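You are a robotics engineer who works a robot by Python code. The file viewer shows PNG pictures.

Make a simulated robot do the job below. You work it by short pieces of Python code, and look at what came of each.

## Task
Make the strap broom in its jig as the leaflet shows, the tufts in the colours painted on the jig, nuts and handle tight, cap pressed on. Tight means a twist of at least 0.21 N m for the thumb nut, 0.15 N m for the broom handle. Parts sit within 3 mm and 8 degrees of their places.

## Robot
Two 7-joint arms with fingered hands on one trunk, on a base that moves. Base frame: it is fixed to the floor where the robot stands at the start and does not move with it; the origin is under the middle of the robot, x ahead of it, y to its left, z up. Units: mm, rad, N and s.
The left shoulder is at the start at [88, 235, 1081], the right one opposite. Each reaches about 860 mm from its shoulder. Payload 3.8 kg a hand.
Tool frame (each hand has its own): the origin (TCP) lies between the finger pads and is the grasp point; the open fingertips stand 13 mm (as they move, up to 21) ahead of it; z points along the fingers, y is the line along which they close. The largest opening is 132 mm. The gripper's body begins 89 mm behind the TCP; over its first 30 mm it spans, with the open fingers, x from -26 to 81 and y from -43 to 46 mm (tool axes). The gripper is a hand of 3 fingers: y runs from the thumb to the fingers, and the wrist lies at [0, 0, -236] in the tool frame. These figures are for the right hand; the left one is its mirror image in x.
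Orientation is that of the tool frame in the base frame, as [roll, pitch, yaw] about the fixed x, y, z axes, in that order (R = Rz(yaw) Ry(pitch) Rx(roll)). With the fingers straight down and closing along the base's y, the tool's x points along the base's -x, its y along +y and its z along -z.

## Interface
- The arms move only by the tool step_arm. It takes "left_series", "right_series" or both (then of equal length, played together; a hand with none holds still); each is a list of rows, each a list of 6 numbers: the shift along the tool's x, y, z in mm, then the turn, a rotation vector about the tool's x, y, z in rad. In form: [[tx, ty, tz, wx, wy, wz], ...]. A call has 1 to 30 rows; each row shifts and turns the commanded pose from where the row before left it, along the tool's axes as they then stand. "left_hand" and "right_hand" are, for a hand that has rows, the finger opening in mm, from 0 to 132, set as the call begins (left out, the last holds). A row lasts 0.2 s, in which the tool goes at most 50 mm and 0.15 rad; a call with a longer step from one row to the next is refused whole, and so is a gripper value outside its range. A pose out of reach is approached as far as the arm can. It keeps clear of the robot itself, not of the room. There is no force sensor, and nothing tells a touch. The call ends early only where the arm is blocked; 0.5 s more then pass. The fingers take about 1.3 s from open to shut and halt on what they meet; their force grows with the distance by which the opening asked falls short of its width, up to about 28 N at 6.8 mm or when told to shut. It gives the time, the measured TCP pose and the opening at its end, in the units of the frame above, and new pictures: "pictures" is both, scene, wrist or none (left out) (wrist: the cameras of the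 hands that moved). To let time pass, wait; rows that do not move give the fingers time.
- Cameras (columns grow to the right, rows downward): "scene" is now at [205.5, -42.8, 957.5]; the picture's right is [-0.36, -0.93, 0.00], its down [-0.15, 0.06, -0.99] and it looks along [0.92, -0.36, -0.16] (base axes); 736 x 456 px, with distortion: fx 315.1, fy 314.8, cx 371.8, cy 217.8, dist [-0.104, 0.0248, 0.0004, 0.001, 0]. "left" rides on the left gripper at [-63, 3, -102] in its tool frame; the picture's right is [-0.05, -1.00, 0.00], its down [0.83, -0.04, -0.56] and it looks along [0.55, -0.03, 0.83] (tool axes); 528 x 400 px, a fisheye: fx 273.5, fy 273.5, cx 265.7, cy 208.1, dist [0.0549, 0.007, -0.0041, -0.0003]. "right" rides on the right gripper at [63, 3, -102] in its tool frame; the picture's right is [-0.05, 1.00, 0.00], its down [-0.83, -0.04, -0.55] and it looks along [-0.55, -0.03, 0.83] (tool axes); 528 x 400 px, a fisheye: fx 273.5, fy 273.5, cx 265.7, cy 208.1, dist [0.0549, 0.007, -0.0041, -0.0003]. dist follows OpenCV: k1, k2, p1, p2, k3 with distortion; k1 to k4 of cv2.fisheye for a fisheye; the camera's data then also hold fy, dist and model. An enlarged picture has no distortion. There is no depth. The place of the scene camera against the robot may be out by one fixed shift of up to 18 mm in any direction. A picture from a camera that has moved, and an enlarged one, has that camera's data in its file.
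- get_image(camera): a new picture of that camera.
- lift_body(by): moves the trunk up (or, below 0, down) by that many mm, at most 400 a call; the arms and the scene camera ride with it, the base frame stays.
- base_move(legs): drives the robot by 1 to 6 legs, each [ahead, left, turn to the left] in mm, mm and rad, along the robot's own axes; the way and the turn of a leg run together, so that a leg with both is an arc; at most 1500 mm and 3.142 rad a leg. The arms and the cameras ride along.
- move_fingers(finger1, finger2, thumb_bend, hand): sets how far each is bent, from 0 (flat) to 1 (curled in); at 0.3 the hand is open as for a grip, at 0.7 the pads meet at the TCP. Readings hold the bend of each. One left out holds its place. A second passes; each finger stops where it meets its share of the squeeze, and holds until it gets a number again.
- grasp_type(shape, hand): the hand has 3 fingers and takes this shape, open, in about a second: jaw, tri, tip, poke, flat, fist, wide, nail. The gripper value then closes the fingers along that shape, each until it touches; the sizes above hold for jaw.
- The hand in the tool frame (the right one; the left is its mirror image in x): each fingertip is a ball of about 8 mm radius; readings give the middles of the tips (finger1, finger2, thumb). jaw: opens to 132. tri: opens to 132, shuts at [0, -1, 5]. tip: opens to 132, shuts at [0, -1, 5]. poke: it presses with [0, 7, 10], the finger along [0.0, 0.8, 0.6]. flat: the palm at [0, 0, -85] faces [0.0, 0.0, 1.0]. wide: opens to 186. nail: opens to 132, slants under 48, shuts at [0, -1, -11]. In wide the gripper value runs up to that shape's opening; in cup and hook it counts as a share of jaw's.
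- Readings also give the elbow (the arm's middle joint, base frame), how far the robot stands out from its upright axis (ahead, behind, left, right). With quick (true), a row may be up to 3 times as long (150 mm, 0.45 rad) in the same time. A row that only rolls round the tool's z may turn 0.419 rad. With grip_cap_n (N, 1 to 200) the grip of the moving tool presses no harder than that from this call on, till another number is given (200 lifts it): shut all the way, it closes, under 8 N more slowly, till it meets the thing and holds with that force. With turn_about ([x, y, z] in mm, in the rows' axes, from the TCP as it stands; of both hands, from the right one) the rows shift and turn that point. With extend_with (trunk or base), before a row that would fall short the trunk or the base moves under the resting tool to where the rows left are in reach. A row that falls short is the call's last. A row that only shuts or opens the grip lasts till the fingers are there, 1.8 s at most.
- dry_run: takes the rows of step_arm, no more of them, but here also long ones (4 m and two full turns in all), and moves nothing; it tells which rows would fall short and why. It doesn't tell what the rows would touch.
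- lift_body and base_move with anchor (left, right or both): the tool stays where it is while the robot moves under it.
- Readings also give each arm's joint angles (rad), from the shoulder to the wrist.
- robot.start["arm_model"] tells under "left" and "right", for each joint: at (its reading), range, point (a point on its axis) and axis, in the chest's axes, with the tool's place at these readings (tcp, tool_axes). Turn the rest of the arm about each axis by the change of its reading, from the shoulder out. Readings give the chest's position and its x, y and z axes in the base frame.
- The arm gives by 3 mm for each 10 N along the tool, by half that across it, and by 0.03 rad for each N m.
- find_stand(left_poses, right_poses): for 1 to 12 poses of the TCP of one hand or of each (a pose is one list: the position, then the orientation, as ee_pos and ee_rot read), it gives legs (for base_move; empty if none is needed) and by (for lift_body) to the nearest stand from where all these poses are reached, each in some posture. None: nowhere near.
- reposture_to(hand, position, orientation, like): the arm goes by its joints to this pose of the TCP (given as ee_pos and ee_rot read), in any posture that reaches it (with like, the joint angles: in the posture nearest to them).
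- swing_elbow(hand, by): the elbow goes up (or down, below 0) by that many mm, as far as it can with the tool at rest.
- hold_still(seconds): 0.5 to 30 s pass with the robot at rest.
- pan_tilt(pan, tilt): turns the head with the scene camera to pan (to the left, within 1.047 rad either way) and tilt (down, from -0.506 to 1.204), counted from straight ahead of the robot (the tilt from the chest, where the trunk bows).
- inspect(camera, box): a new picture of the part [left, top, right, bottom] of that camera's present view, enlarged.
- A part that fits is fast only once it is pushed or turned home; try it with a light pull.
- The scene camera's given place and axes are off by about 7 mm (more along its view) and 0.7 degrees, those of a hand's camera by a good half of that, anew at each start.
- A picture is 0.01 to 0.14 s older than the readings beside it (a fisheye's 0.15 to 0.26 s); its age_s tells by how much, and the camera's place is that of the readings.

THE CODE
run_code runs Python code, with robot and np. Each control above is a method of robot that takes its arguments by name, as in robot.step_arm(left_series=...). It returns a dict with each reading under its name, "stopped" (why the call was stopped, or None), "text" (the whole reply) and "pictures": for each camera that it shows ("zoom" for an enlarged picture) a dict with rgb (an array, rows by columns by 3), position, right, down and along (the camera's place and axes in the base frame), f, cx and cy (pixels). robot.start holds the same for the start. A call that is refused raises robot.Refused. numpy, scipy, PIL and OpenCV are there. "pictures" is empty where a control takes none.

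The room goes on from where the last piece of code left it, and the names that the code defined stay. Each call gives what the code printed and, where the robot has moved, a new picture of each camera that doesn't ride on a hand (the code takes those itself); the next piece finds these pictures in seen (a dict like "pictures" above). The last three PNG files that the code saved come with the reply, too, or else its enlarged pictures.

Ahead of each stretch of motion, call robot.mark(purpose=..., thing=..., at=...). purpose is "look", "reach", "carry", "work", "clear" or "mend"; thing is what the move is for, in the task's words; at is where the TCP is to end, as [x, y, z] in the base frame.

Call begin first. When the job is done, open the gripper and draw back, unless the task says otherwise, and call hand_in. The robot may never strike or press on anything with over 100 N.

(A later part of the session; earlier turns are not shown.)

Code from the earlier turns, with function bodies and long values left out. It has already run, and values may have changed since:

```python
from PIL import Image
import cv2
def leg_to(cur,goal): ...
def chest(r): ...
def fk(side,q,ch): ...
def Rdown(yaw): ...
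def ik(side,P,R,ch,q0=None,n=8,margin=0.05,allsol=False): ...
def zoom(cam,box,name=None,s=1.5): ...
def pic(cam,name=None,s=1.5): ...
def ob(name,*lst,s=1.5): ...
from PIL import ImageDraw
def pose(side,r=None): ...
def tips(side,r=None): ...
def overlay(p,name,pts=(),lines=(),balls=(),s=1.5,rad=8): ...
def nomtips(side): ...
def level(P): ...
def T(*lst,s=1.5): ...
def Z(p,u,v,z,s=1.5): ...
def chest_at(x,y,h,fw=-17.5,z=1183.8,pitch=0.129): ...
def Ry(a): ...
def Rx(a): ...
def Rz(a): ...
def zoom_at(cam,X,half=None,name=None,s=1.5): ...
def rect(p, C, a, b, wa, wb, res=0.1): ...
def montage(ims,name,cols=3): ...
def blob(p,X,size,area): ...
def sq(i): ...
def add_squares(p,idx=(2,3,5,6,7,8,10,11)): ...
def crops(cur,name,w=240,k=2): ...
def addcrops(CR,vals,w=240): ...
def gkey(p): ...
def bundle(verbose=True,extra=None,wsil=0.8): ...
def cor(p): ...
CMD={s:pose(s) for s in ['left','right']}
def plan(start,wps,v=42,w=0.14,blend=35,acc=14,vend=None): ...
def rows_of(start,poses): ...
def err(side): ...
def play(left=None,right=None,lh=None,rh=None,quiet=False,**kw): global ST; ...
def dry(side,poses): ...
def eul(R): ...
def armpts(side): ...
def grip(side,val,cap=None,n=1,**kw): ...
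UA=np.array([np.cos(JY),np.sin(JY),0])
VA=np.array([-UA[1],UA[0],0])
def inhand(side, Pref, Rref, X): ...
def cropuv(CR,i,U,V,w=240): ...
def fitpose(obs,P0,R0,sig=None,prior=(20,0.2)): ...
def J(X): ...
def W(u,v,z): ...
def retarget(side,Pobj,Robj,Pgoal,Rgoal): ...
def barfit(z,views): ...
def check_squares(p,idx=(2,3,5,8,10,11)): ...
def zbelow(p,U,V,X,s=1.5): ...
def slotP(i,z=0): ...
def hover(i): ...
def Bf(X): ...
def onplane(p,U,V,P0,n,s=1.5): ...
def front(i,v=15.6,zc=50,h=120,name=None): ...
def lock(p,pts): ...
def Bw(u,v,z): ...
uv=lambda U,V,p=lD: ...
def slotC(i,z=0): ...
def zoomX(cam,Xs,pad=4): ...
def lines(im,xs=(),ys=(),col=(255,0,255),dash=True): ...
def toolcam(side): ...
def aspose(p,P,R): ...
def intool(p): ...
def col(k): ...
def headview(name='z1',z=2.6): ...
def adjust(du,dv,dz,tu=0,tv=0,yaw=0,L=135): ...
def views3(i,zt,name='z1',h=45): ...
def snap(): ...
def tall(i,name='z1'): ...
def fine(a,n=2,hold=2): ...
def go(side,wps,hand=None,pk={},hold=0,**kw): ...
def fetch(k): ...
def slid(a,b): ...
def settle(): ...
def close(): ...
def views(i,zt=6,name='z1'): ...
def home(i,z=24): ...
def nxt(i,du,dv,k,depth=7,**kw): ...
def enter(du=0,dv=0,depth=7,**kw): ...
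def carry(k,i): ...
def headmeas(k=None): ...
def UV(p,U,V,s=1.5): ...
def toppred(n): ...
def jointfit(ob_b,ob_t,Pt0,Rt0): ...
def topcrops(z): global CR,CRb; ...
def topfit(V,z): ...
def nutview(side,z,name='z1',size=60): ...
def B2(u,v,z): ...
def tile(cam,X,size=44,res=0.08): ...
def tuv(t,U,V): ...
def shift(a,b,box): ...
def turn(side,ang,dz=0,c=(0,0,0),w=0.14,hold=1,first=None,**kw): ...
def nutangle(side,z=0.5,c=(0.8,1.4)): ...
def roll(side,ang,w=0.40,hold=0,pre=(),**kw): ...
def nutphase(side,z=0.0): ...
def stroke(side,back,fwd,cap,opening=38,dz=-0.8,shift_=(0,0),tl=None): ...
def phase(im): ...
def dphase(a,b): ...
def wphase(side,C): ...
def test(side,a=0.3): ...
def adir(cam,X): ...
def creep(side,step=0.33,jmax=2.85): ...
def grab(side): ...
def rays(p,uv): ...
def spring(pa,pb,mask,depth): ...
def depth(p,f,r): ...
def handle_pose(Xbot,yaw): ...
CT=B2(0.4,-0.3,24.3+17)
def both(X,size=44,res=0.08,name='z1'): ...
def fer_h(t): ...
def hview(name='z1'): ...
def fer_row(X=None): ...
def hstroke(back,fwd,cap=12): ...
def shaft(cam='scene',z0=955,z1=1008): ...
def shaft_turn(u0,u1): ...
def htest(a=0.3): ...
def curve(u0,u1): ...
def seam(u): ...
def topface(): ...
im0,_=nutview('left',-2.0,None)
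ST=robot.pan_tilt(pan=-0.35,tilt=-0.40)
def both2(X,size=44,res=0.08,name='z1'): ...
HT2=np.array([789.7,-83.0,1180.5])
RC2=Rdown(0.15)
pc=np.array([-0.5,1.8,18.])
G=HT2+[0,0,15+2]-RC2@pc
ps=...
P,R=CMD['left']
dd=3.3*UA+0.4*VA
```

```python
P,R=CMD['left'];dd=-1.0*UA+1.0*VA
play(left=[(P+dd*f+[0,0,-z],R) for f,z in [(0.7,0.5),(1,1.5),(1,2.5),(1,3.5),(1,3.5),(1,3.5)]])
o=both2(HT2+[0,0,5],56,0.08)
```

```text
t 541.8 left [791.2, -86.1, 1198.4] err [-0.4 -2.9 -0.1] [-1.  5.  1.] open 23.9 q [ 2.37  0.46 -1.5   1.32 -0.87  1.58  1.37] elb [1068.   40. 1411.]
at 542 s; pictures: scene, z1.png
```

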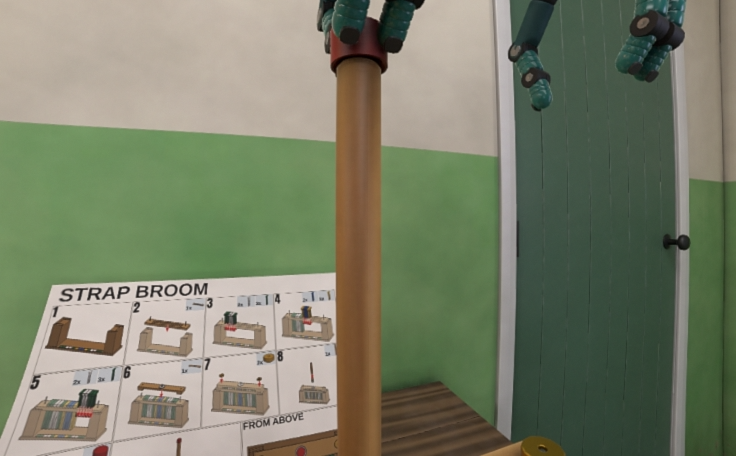

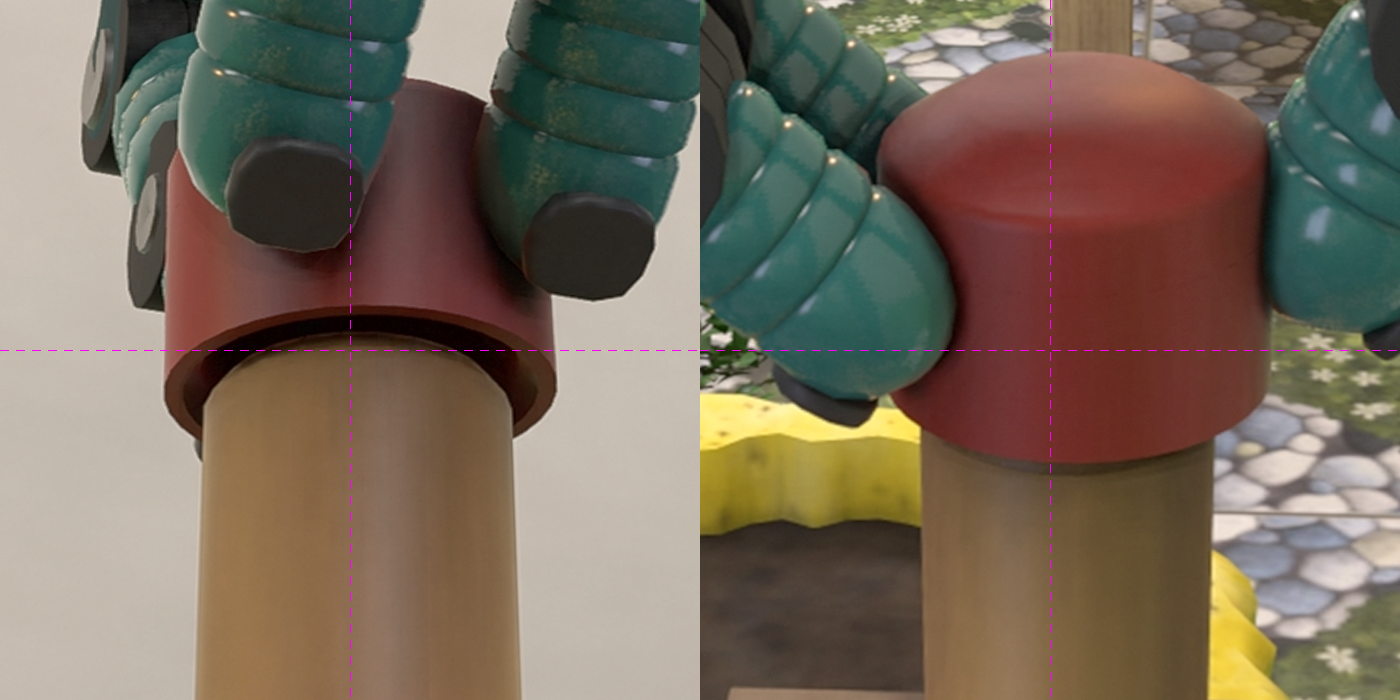

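```python
P,R=CMD['left'];Z_CAP0=P[2];dd=0.15*UA+0.5*VA
robot.mark(purpose='work',thing='red cap',at=(P+[0,0,-24]).tolist())
play(left=[(P+dd*f+[0,0,-z],R) for f,z in [(1,1),(1,3),(1,5.5),(1,8),(1,10.5),(1,13),(1,13),(1,13)]])
o=both2(HT2+[0,0,-3],56,0.08);print(ST['left_fingertips'])
```

```text
t 543.5 left [791.0, -82.9, 1185.1] err [-0.7 -0.2 -0.4] [-1.  5.  1.] open 23.9 q [ 2.35  0.47 -1.51  1.36 -0.88  1.55  1.39] elb [1066.   35. 1407.]
[[-11.7, 19.0, 4.9], [11.5, 19.1, 5.1], [0.7, -19.3, 3.9]]
at 544 s; pictures: scene, z1.png
```

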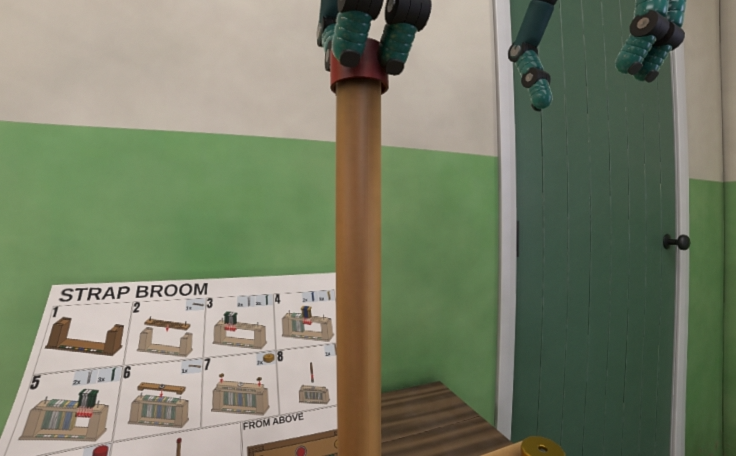

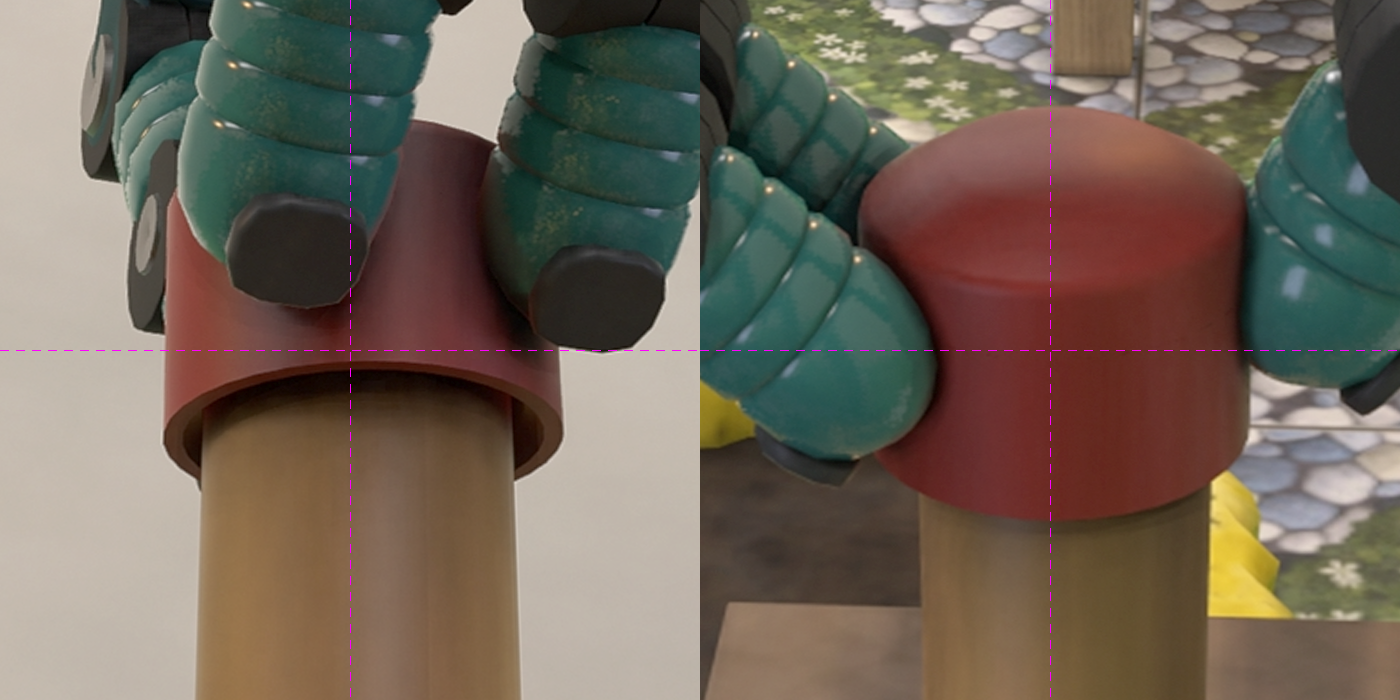

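```python
def rim(t):
    g=cv2.GaussianBlur(t.astype(np.float32),(0,0),1.5);c=g[:,350:380].mean(1);red=c[:,0]/(c[:,1]+1)
    ys=np.where(red>1.75)[0];return ys.min(),ys.max()
print(rim(o[0][0]),rim(o[1][0]))
P,R=CMD['left'];dd=0.2*UA-0.8*VA
play(left=[(P+dd*f+[0,0,-z],R) for f,z in [(1,1),(1,2.5),(1,4),(1,5.5),(1,7),(1,7),(1,7)]])
o=both2(HT2+[0,0,-3],56,0.08);print(ST['left_fingertips'],rim(o[0][0]),rim(o[1][0]))
```

```text
(np.int64(287), np.int64(391)) (np.int64(184), np.int64(520))
t 545.0 left [791.6, -84.3, 1182.3] err [-0.4 -0.8  3.8] [ 0.  8. -1.] open 24.2 q [ 2.35  0.47 -1.51  1.36 -0.88  1.55  1.39] elb [1067.   36. 1405.]
[[-11.9, 18.1, 4.6], [11.5, 19.1, 5.1], [0.7, -19.3, 3.9]] (np.int64(340), np.int64(417)) (np.int64(207), np.int64(546))
at 545 s; pictures: scene, z1.png
```

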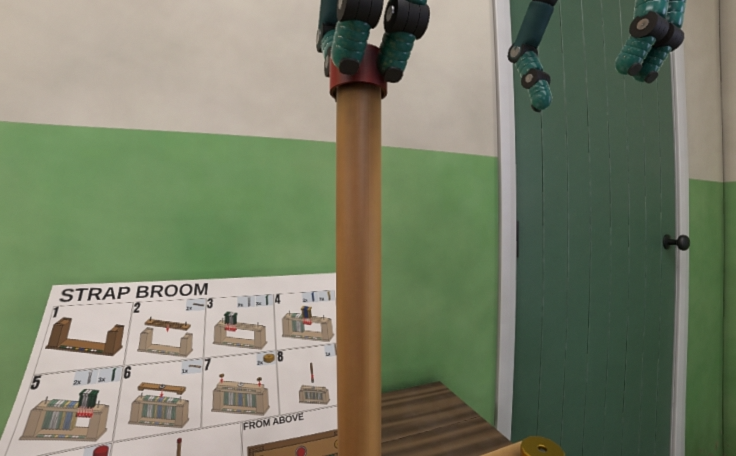

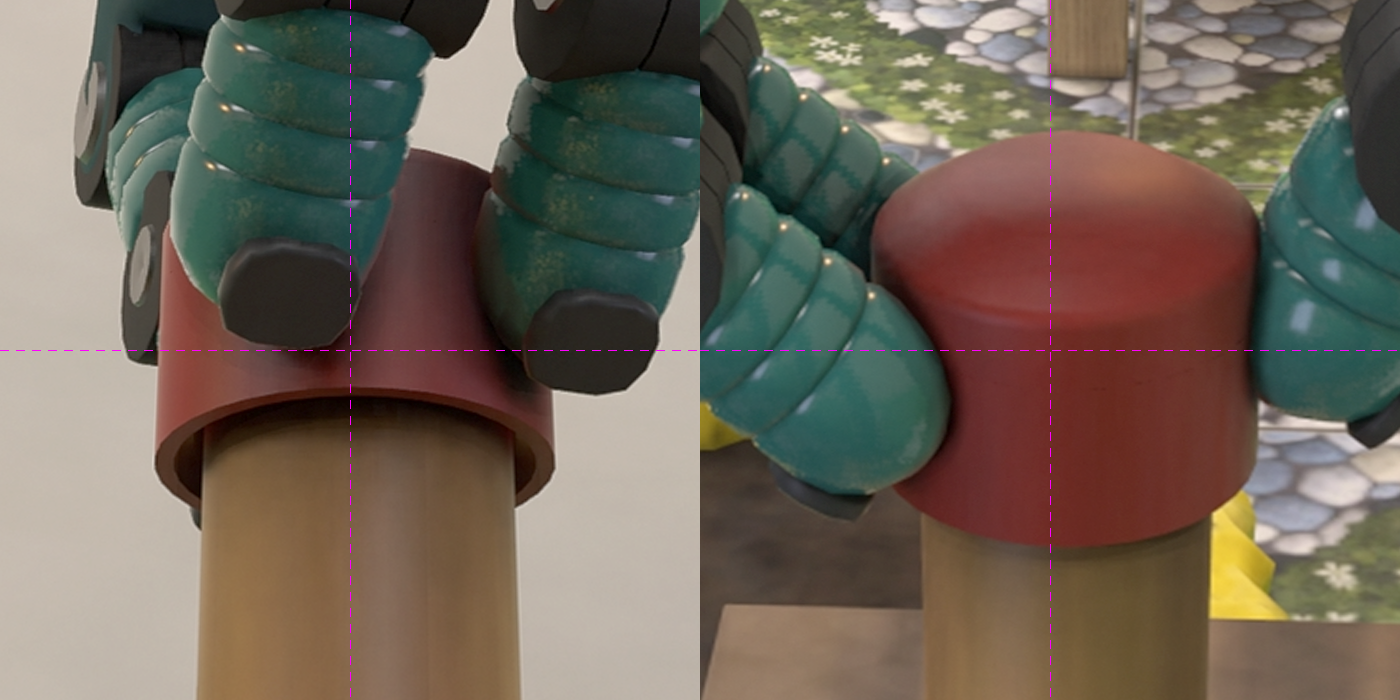

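```python
P,R=CMD['left']
play(left=[(P+[0,0,-z],R) for z in [0,1.5,3,4.5,6,7,7,7]],lh=0,grip_cap_n=200)
o=both2(HT2+[0,0,-3],56,0.08);print(ST['left_fingertips'],rim(o[0][0]),rim(o[1][0]))
```

```text
t 546.7 left [791.8, -83.6, 1180.2] err [-0.2 -0.1  8.7] [-3. 14.  2.] open 24.6 q [ 2.34  0.47 -1.51  1.37 -0.89  1.54  1.39] elb [1069.   36. 1402.]
[[-11.9, 18.1, 4.6], [12.6, 17.5, 4.6], [0.7, -19.3, 3.9]] (np.int64(338), np.int64(413)) (np.int64(208), np.int64(547))
at 547 s; pictures: scene, z1.png
```

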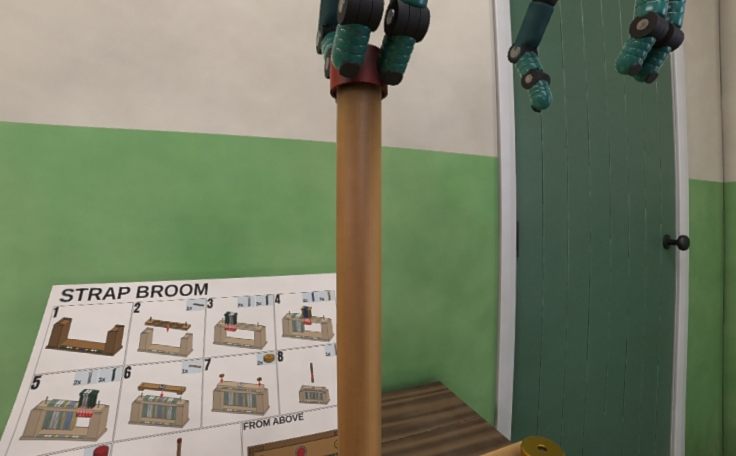

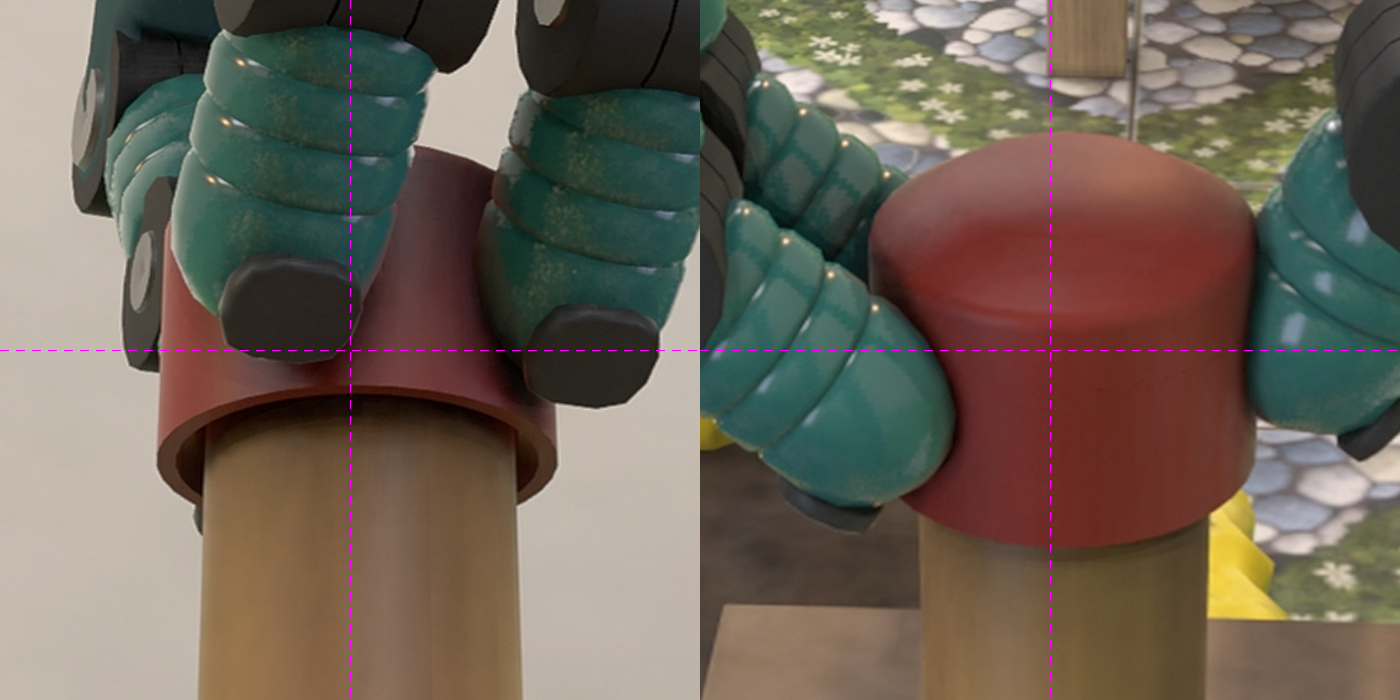

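```python
fz0=tile('right',np.array([CT[0],CT[1],925.]),80,0.12)[0]
P,R=CMD['left']
play(left=[(P+[0,0,z],R) for z in [3,6,9,10.5,11.7,11.7,11.7]])
o=both2(HT2+[0,0,-3],56,0.08);print(ST['left_fingertips'],rim(o[0][0]),rim(o[1][0]))
fz1=tile('right',np.array([CT[0],CT[1],925.]),80,0.12)[0];montage([lines(fz0,xs=[333],ys=[333]),lines(fz1,xs=[333],ys=[333])],'z2',2)
```

```text
t 548.2 left [791.7, -84.4, 1182.4] err [-0.3 -0.9 -0.8] [ 1.  3. -1.] open 24.0 q [ 2.35  0.47 -1.51  1.36 -0.88  1.55  1.39] elb [1069.   32. 1404.]
[[-11.9, 18.1, 4.6], [11.9, 17.6, 5.0], [0.7, -19.3, 3.9]] (np.int64(329), np.int64(409)) (np.int64(217), np.int64(556))
at 548 s; pictures: scene, z1.png, z2.png
```

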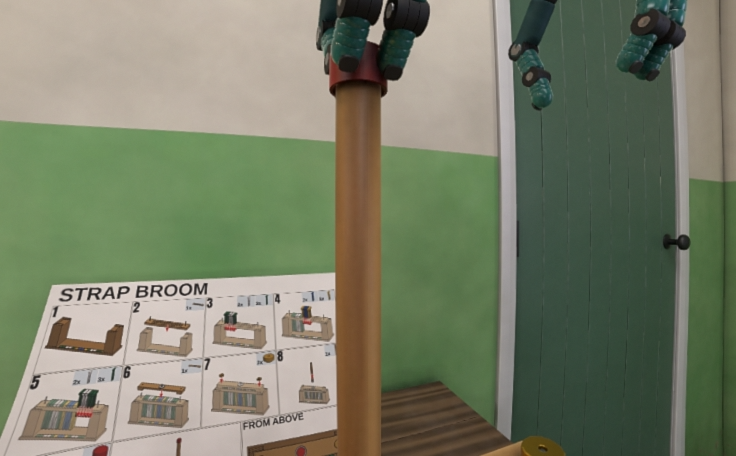

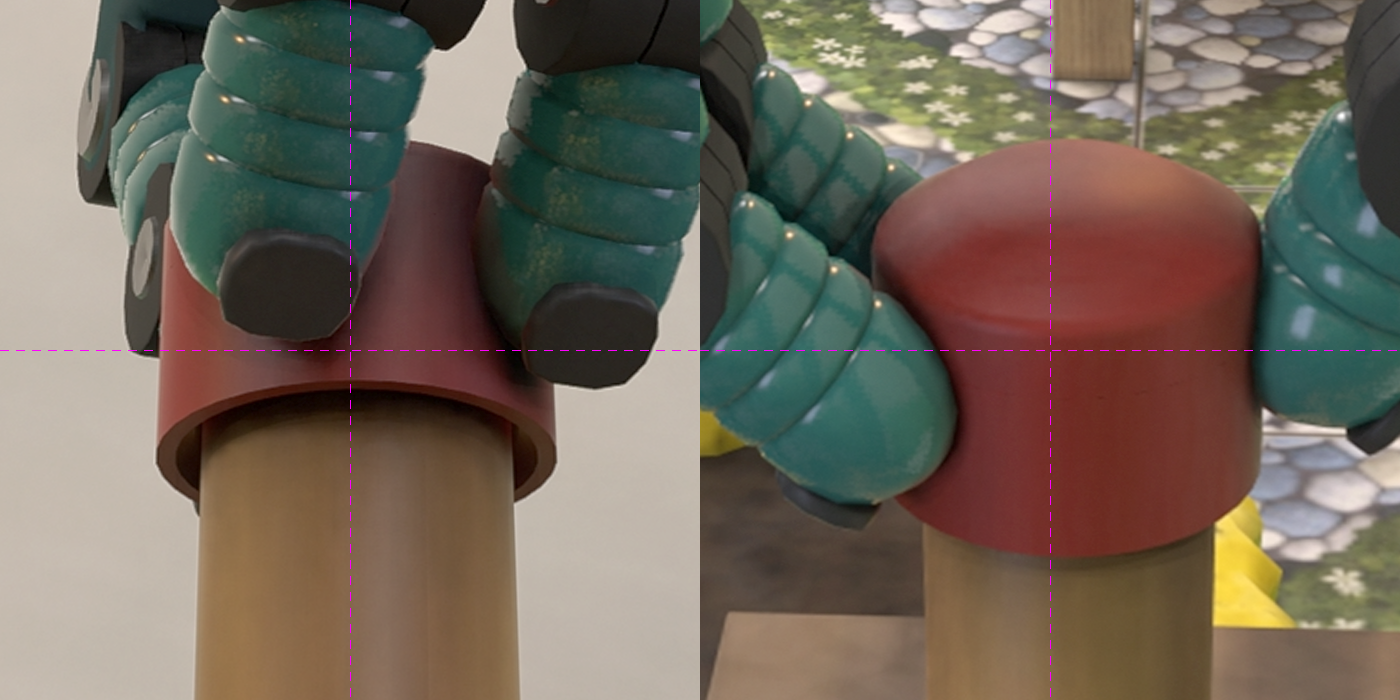

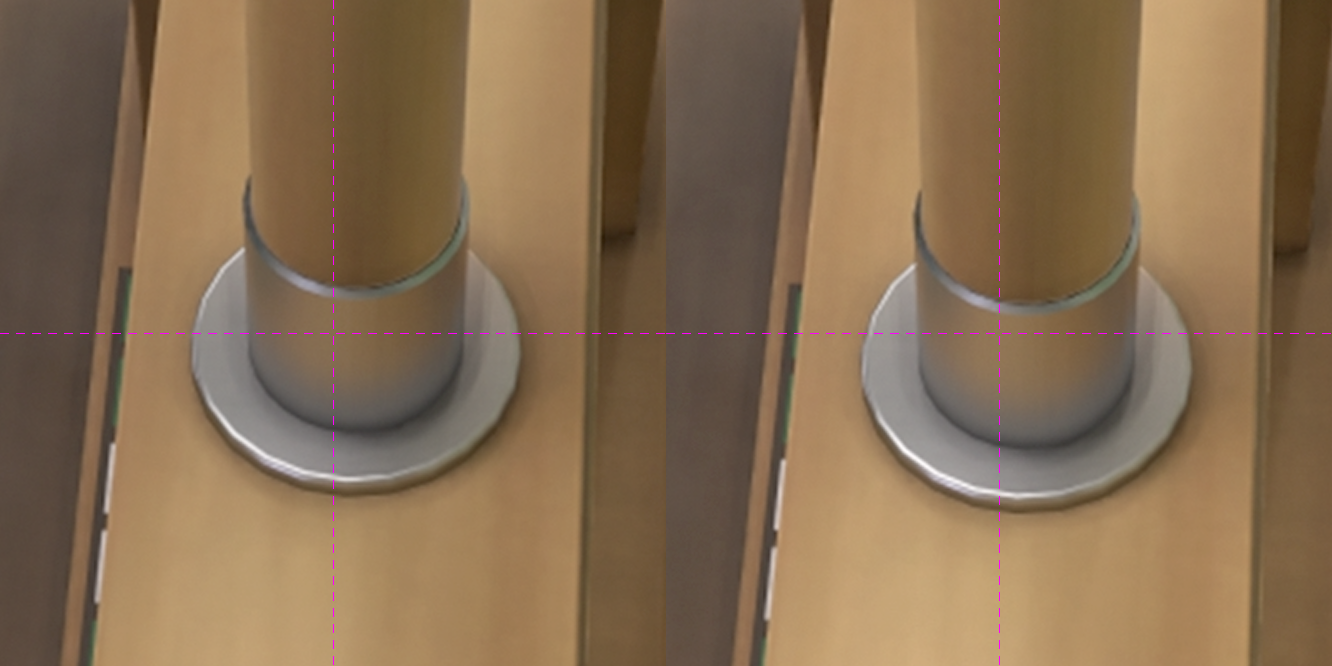

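```python
B1=[335,40,385,110];B2_=[245,300,290,370];B3=[235,70,305,230]
za=[zoom('scene',B1)['rgb'],zoom('right',B2_)['rgb'],zoom('right',B3)['rgb']]
P,R=CMD['left']
play(left=[(P+[0,0,z],R) for z in [1,2,3,3,3]])
zb=[zoom('scene',B1)['rgb'],zoom('right',B2_)['rgb'],zoom('right',B3)['rgb']]
ims=[]
for a,b in zip(za,zb):
    w=a.shape[1];c=np.concatenate([a[:,:w//2],b[:,w//2:]],1);ims.append(c)
montage([x[:528,100:628] if x.shape[1]>600 else x for x in za+zb],'z1',3);montage([x[:528,100:628] if x.shape[1]>600 else x for x in ims],'z2',3)
```

```text
t 549.5 left [791.6, -84.5, 1185.3] err [-0.4 -1.  -0.9] [-0.  3. -1.] open 23.7 q [ 2.35  0.47 -1.51  1.35 -0.88  1.56  1.39] elb [1067.   35. 1406.]
at 550 s; pictures: scene, z1.png, z2.png
```

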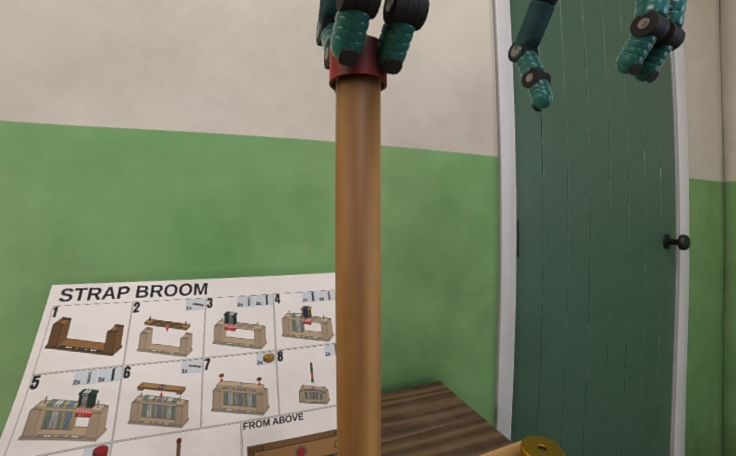

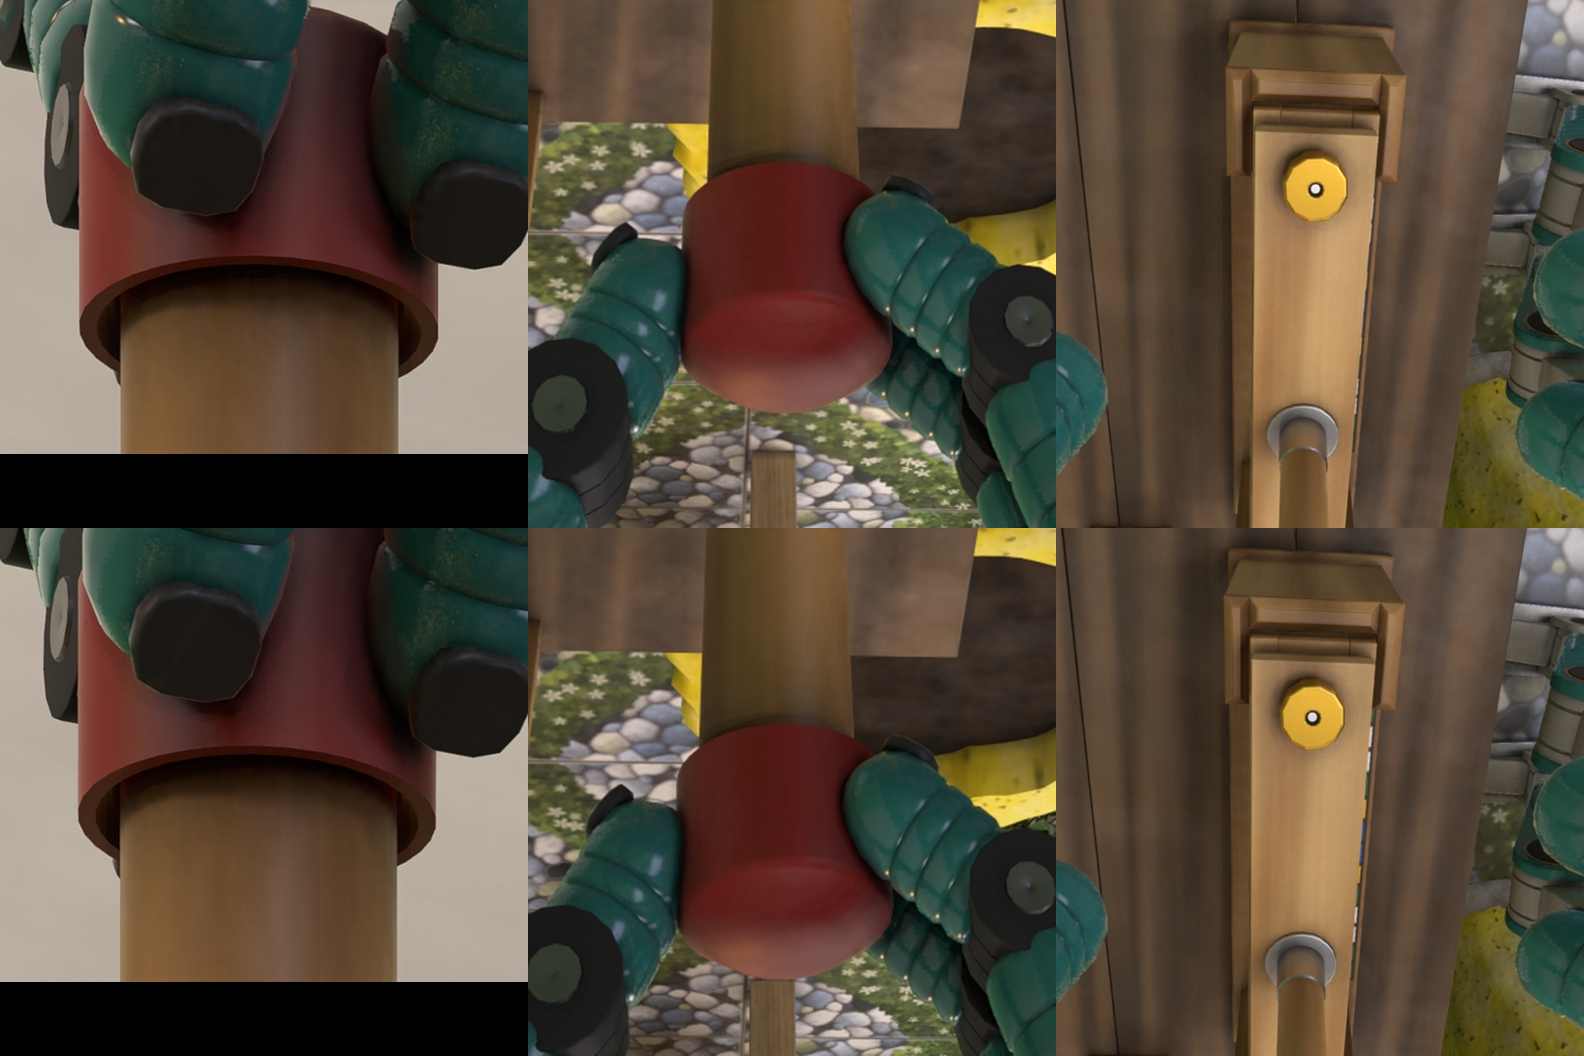

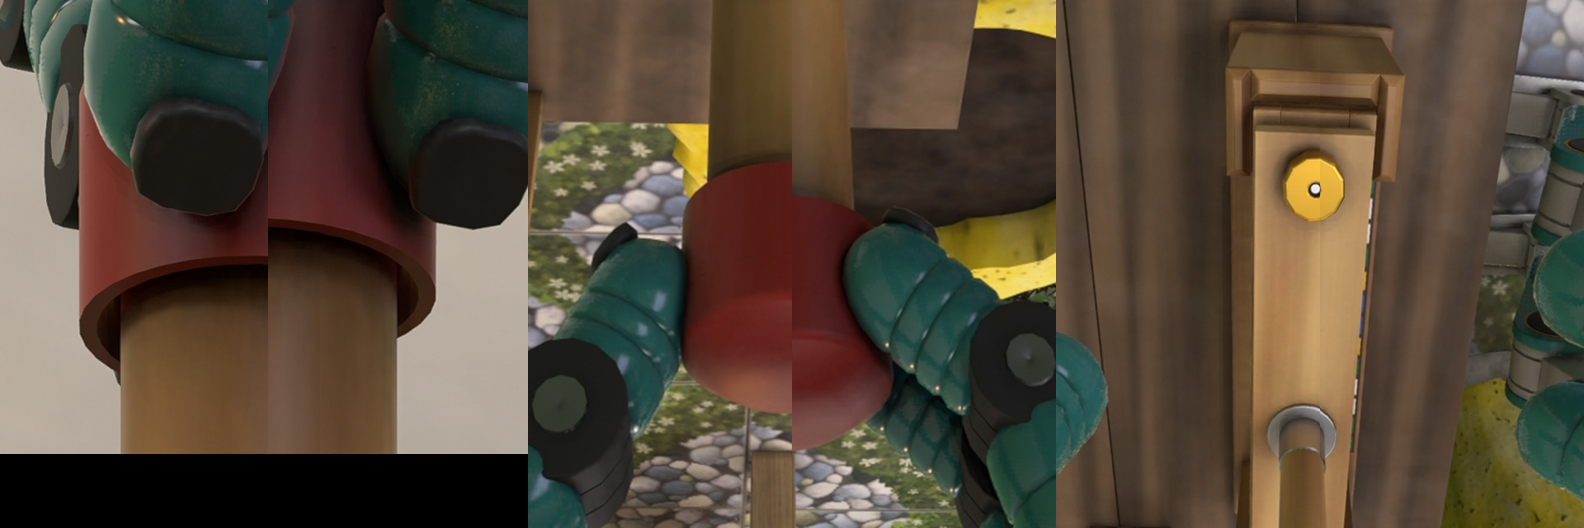

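```python
def reg(a,b,box):
    x0,y0,x1,y1=box;A,B=[cv2.cvtColor(i,cv2.COLOR_RGB2GRAY).astype(np.float32) for i in (a,b)]
    M=np.eye(2,3,dtype=np.float32);M[:,2]=[x0,y0]
    c,M=cv2.findTransformECC(A[y0:y1,x0:x1].copy(),B,M,cv2.MOTION_TRANSLATION,(3,100,1e-6),None,3);return (M[:,2]-[x0,y0]).round(2),round(c,3)
for n,bx in dict(jig=(165,12,360,85),nut=(220,140,300,230),washer=(205,398,290,470),barend=(195,118,325,140),table=(400,10,490,70),jigfar=(175,450,196,520)).items(): print(n,reg(za[2],zb[2],bx))
print('table edge',reg(za[1],zb[1],(345,90,470,140)),'leg',reg(za[1],zb[1],(200,455,290,520)))
Image.fromarray(pic('left')['rgb']).resize((1056,800)).save('z2.png')
zoom('scene',[420,380,620,456],'z1',1.5)
```

```text
jig (array([-1.51, -0.07]), 0.999)
nut (array([-3.07,  0.16]), 0.999)
washer (array([-2.05,  0.4 ]), 0.997)
barend (array([-3.11,  0.09]), 0.998)
table (array([-1.09, -0.04]), 0.999)
jigfar (array([-1.42,  0.34]), 0.958)
table edge (array([-1.55,  0.96]), 1.0) leg (array([-1.07,  0.76]), 0.996)
at 550 s; pictures: z2.png, z1.png
```

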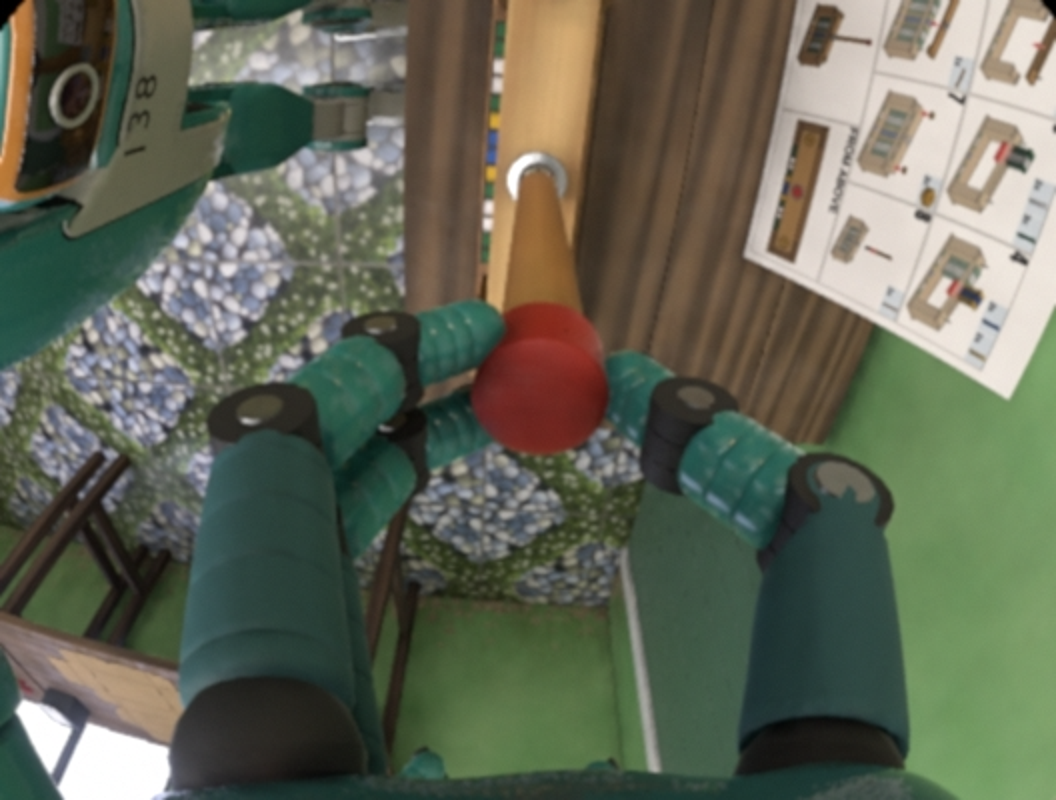

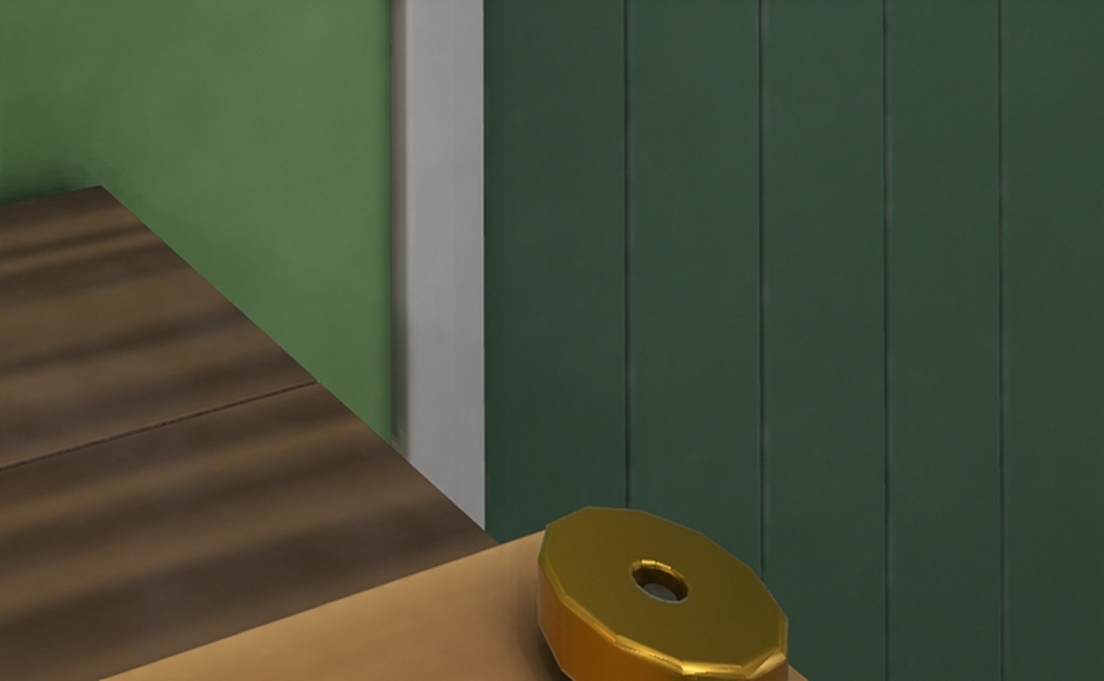

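```python
import glob,os
fs=sorted(glob.glob('*_zoom.png'),key=lambda s:int(s.split('_')[0]));print(len(fs),fs[-60:])
ims=[]
for f in fs[-40:]:
    im=Image.open(f).convert('RGB');im.thumbnail((200,160));ImageDraw.Draw(im).text((2,2),f,fill=(255,255,0));ims.append(im)
if ims: montage(ims,'z1',8)
```

```text
0 []
at 550 s; pictures: none, as the robot has not moved
```

```python
def capz():
    a=zoom('scene',B1)['rgb'];b=zoom('right',B2_)['rgb'];return a,b
def capmove(a,b):
    return 'scene rim',reg(za[0],a,(400,235,500,300)) ,'right cap top',reg(za[1],b,(215,385,300,420)) ,'right table',reg(za[1],b,(345,90,470,140))
def rimrow(a):
    g=cv2.GaussianBlur(a.astype(np.float32),(0,0),1.2)[:,355:375].mean(1).sum(1);y0=205
    d=np.gradient(g)[y0:330];return y0+int(np.argmin(d))
def toprow(b):
    g=cv2.GaussianBlur(b.astype(np.float32),(0,0),1.2)[:,245:270].mean(1);r=g[:,0]/(g[:,1]+1);return int(np.argmax(np.gradient(r)[120:230]))+120
print('before pull',rimrow(za[0]),toprow(za[1]),'after pull',rimrow(zb[0]),toprow(zb[1]))
robot.mark(purpose='mend',thing='red cap',at=(CMD['left'][0]+[0,0,-4]).tolist())
P,R=CMD['left'];shots=[]
for zs in ([2,4,5.5,5.5],[7.5,10,10],[13,16,18,18,18]):
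    play(left=[(P+[0,0,-z],R) for z in zs]);a,b=capz();shots.append((a,b));print(zs[-1],rimrow(a),toprow(b),reg(za[1],b,(345,90,470,140)),ST['left_fingertips'])
montage([s[0][:,100:628] for s in shots]+[s[1] for s in shots],'z1',3)
```

```text
before pull 256 162 after pull 218 196
t 550.4 left [792.1, -84.0, 1182.3] err [ 0.1 -0.5  1.6] [-1.  6.  1.] open 23.7 q [ 2.35  0.47 -1.51  1.36 -0.89  1.55  1.39] elb [1069.   36. 1404.]
5.5 267 167 (array([-0.99,  1.34]), 1.0) [[-11.7, 17.8, 4.2], [11.5, 18.0, 5.2], [0.7, -17.6, 3.0]]
t 551.1 left [791.7, -83.7, 1180.8] err [-0.3 -0.2  4.6] [-2. 12.  1.] open 24.3 q [ 2.34  0.47 -1.51  1.37 -0.89  1.54  1.39] elb [1071.   33. 1406.]
10 269 165 (array([-1.7 ,  1.58]), 1.0) [[-11.7, 17.8, 4.2], [12.0, 17.7, 3.8], [0.3, -19.5, 3.2]]
t 552.2 left [791.7, -84.3, 1179.2] err [-0.3 -0.8 11. ] [-4. 16.  3.] open 24.3 q [ 2.34  0.47 -1.51  1.37 -0.89  1.54  1.4 ] elb [1070.   33. 1403.]
18 286 166 (array([-3.32,  2.43]), 1.0) [[-11.7, 17.8, 4.2], [12.0, 17.7, 3.8], [0.3, -19.5, 3.2]]
at 552 s; pictures: scene, z1.png
```

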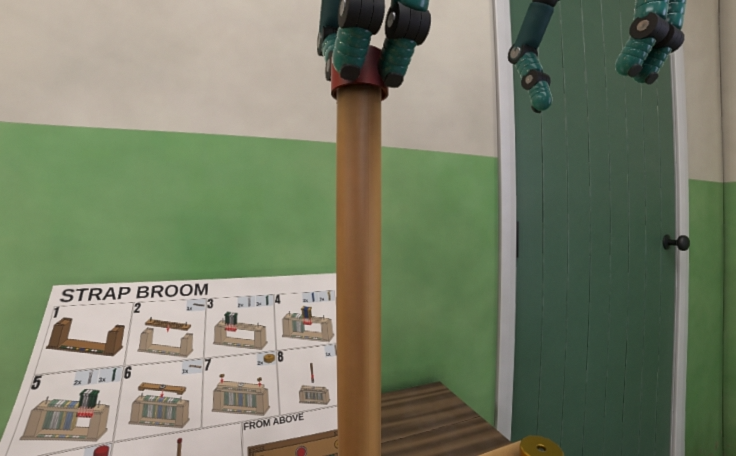

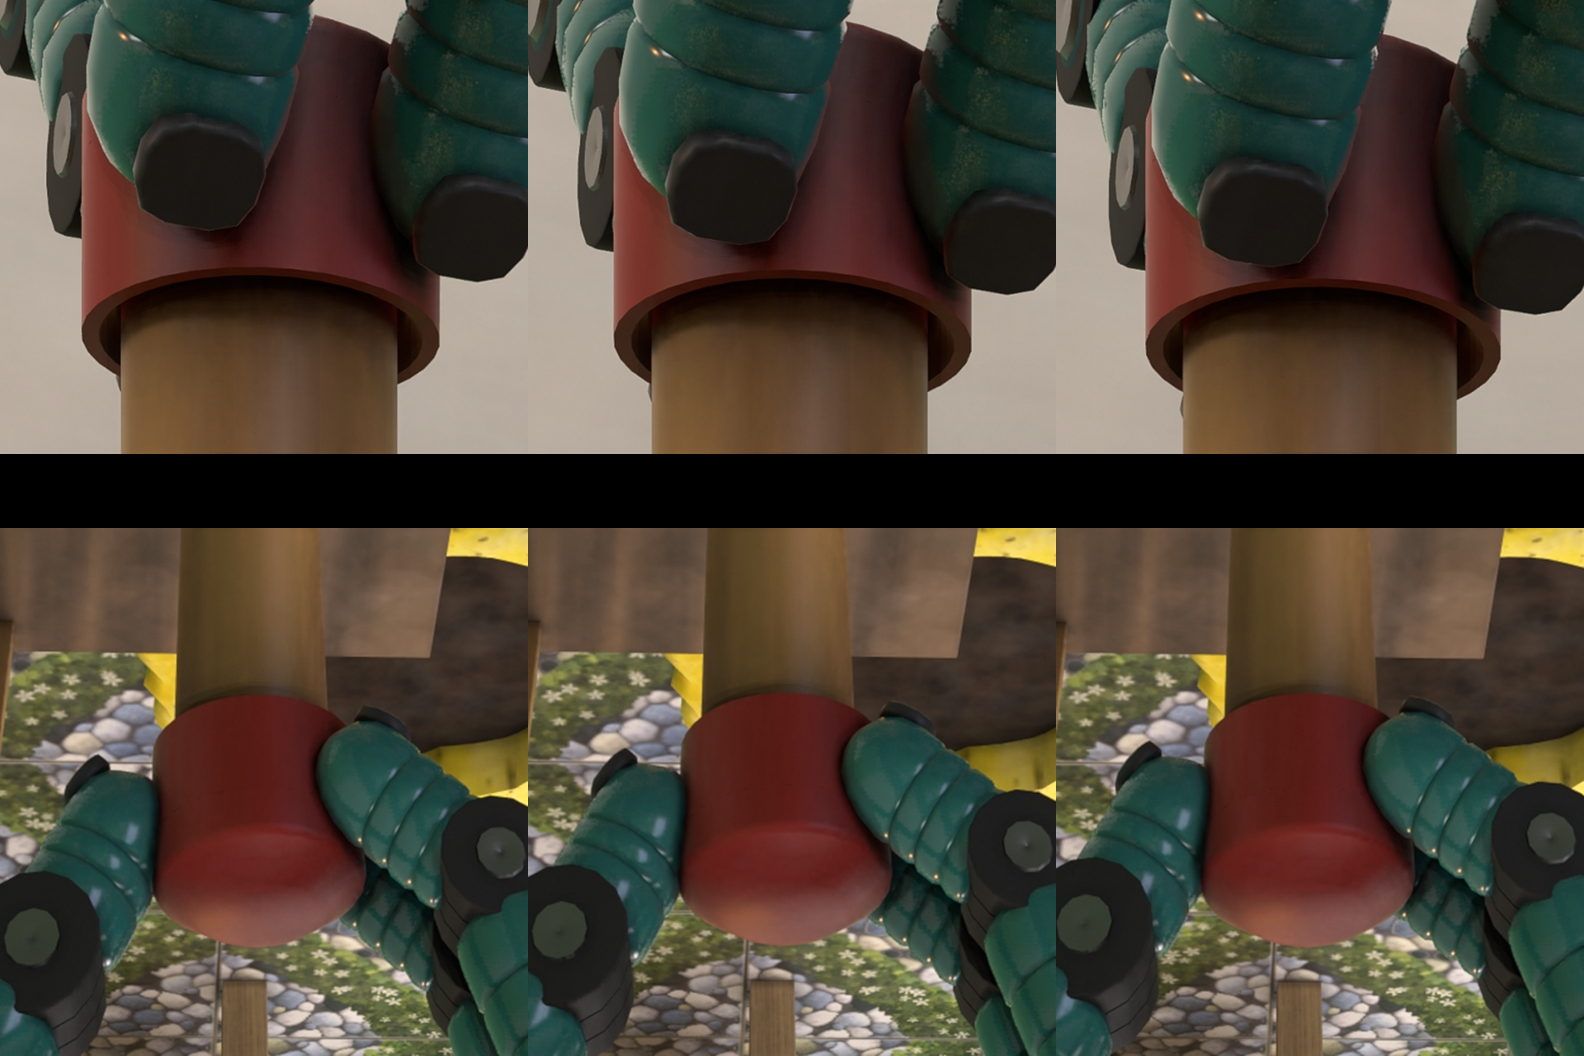

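```python
P,R=CMD['left']
robot.mark(purpose='work',thing='red cap',at=(P+[0,0,16]).tolist())
play(left=[(P+[0,0,z],R) for z in [3,7,10,11.5]],quiet=True)
P,R=CMD['left']
play(left=[(P,R)]*3,lh=0,grip_cap_n=1.5)
a0_,b0_=capz();print(rimrow(a0_),toprow(b0_),reg(za[1],b0_,(345,90,470,140)),ST['left_fingertips'])
play(left=[(P+[0,0,z],R) for z in [1,2.3,3.7,5,5,5]])
a,b=capz();print(rimrow(a),toprow(b),reg(za[1],b,(345,90,470,140)),ST['left_fingertips'])
montage([a0_[:,100:628],a[:,100:628],b0_,b],'z1',2)
```

```text
t 554.3 left [790.8, -84.2, 1182.2] err [-1.2 -0.7  2.5] [1. 6. 1.] open 24.9 q [ 2.35  0.47 -1.51  1.37 -0.89  1.55  1.39] elb [1068.   34. 1405.]
264 163 (array([-0.97,  0.77]), 1.0) [[-12.0, 18.9, 4.5], [11.8, 19.3, 4.6], [-0.2, -20.7, 3.2]]
t 555.6 left [791.9, -84.3, 1183.8] err [-0.1 -0.8 -0.9] [1. 5. 1.] open 23.3 q [ 2.35  0.47 -1.51  1.36 -0.89  1.56  1.39] elb [1068.   32. 1404.]
241 174 (array([-0.75,  0.95]), 1.0) [[-11.6, 19.8, 4.8], [11.5, 20.1, 4.7], [-0.2, -20.7, 3.2]]
at 556 s; pictures: scene, z1.png
```

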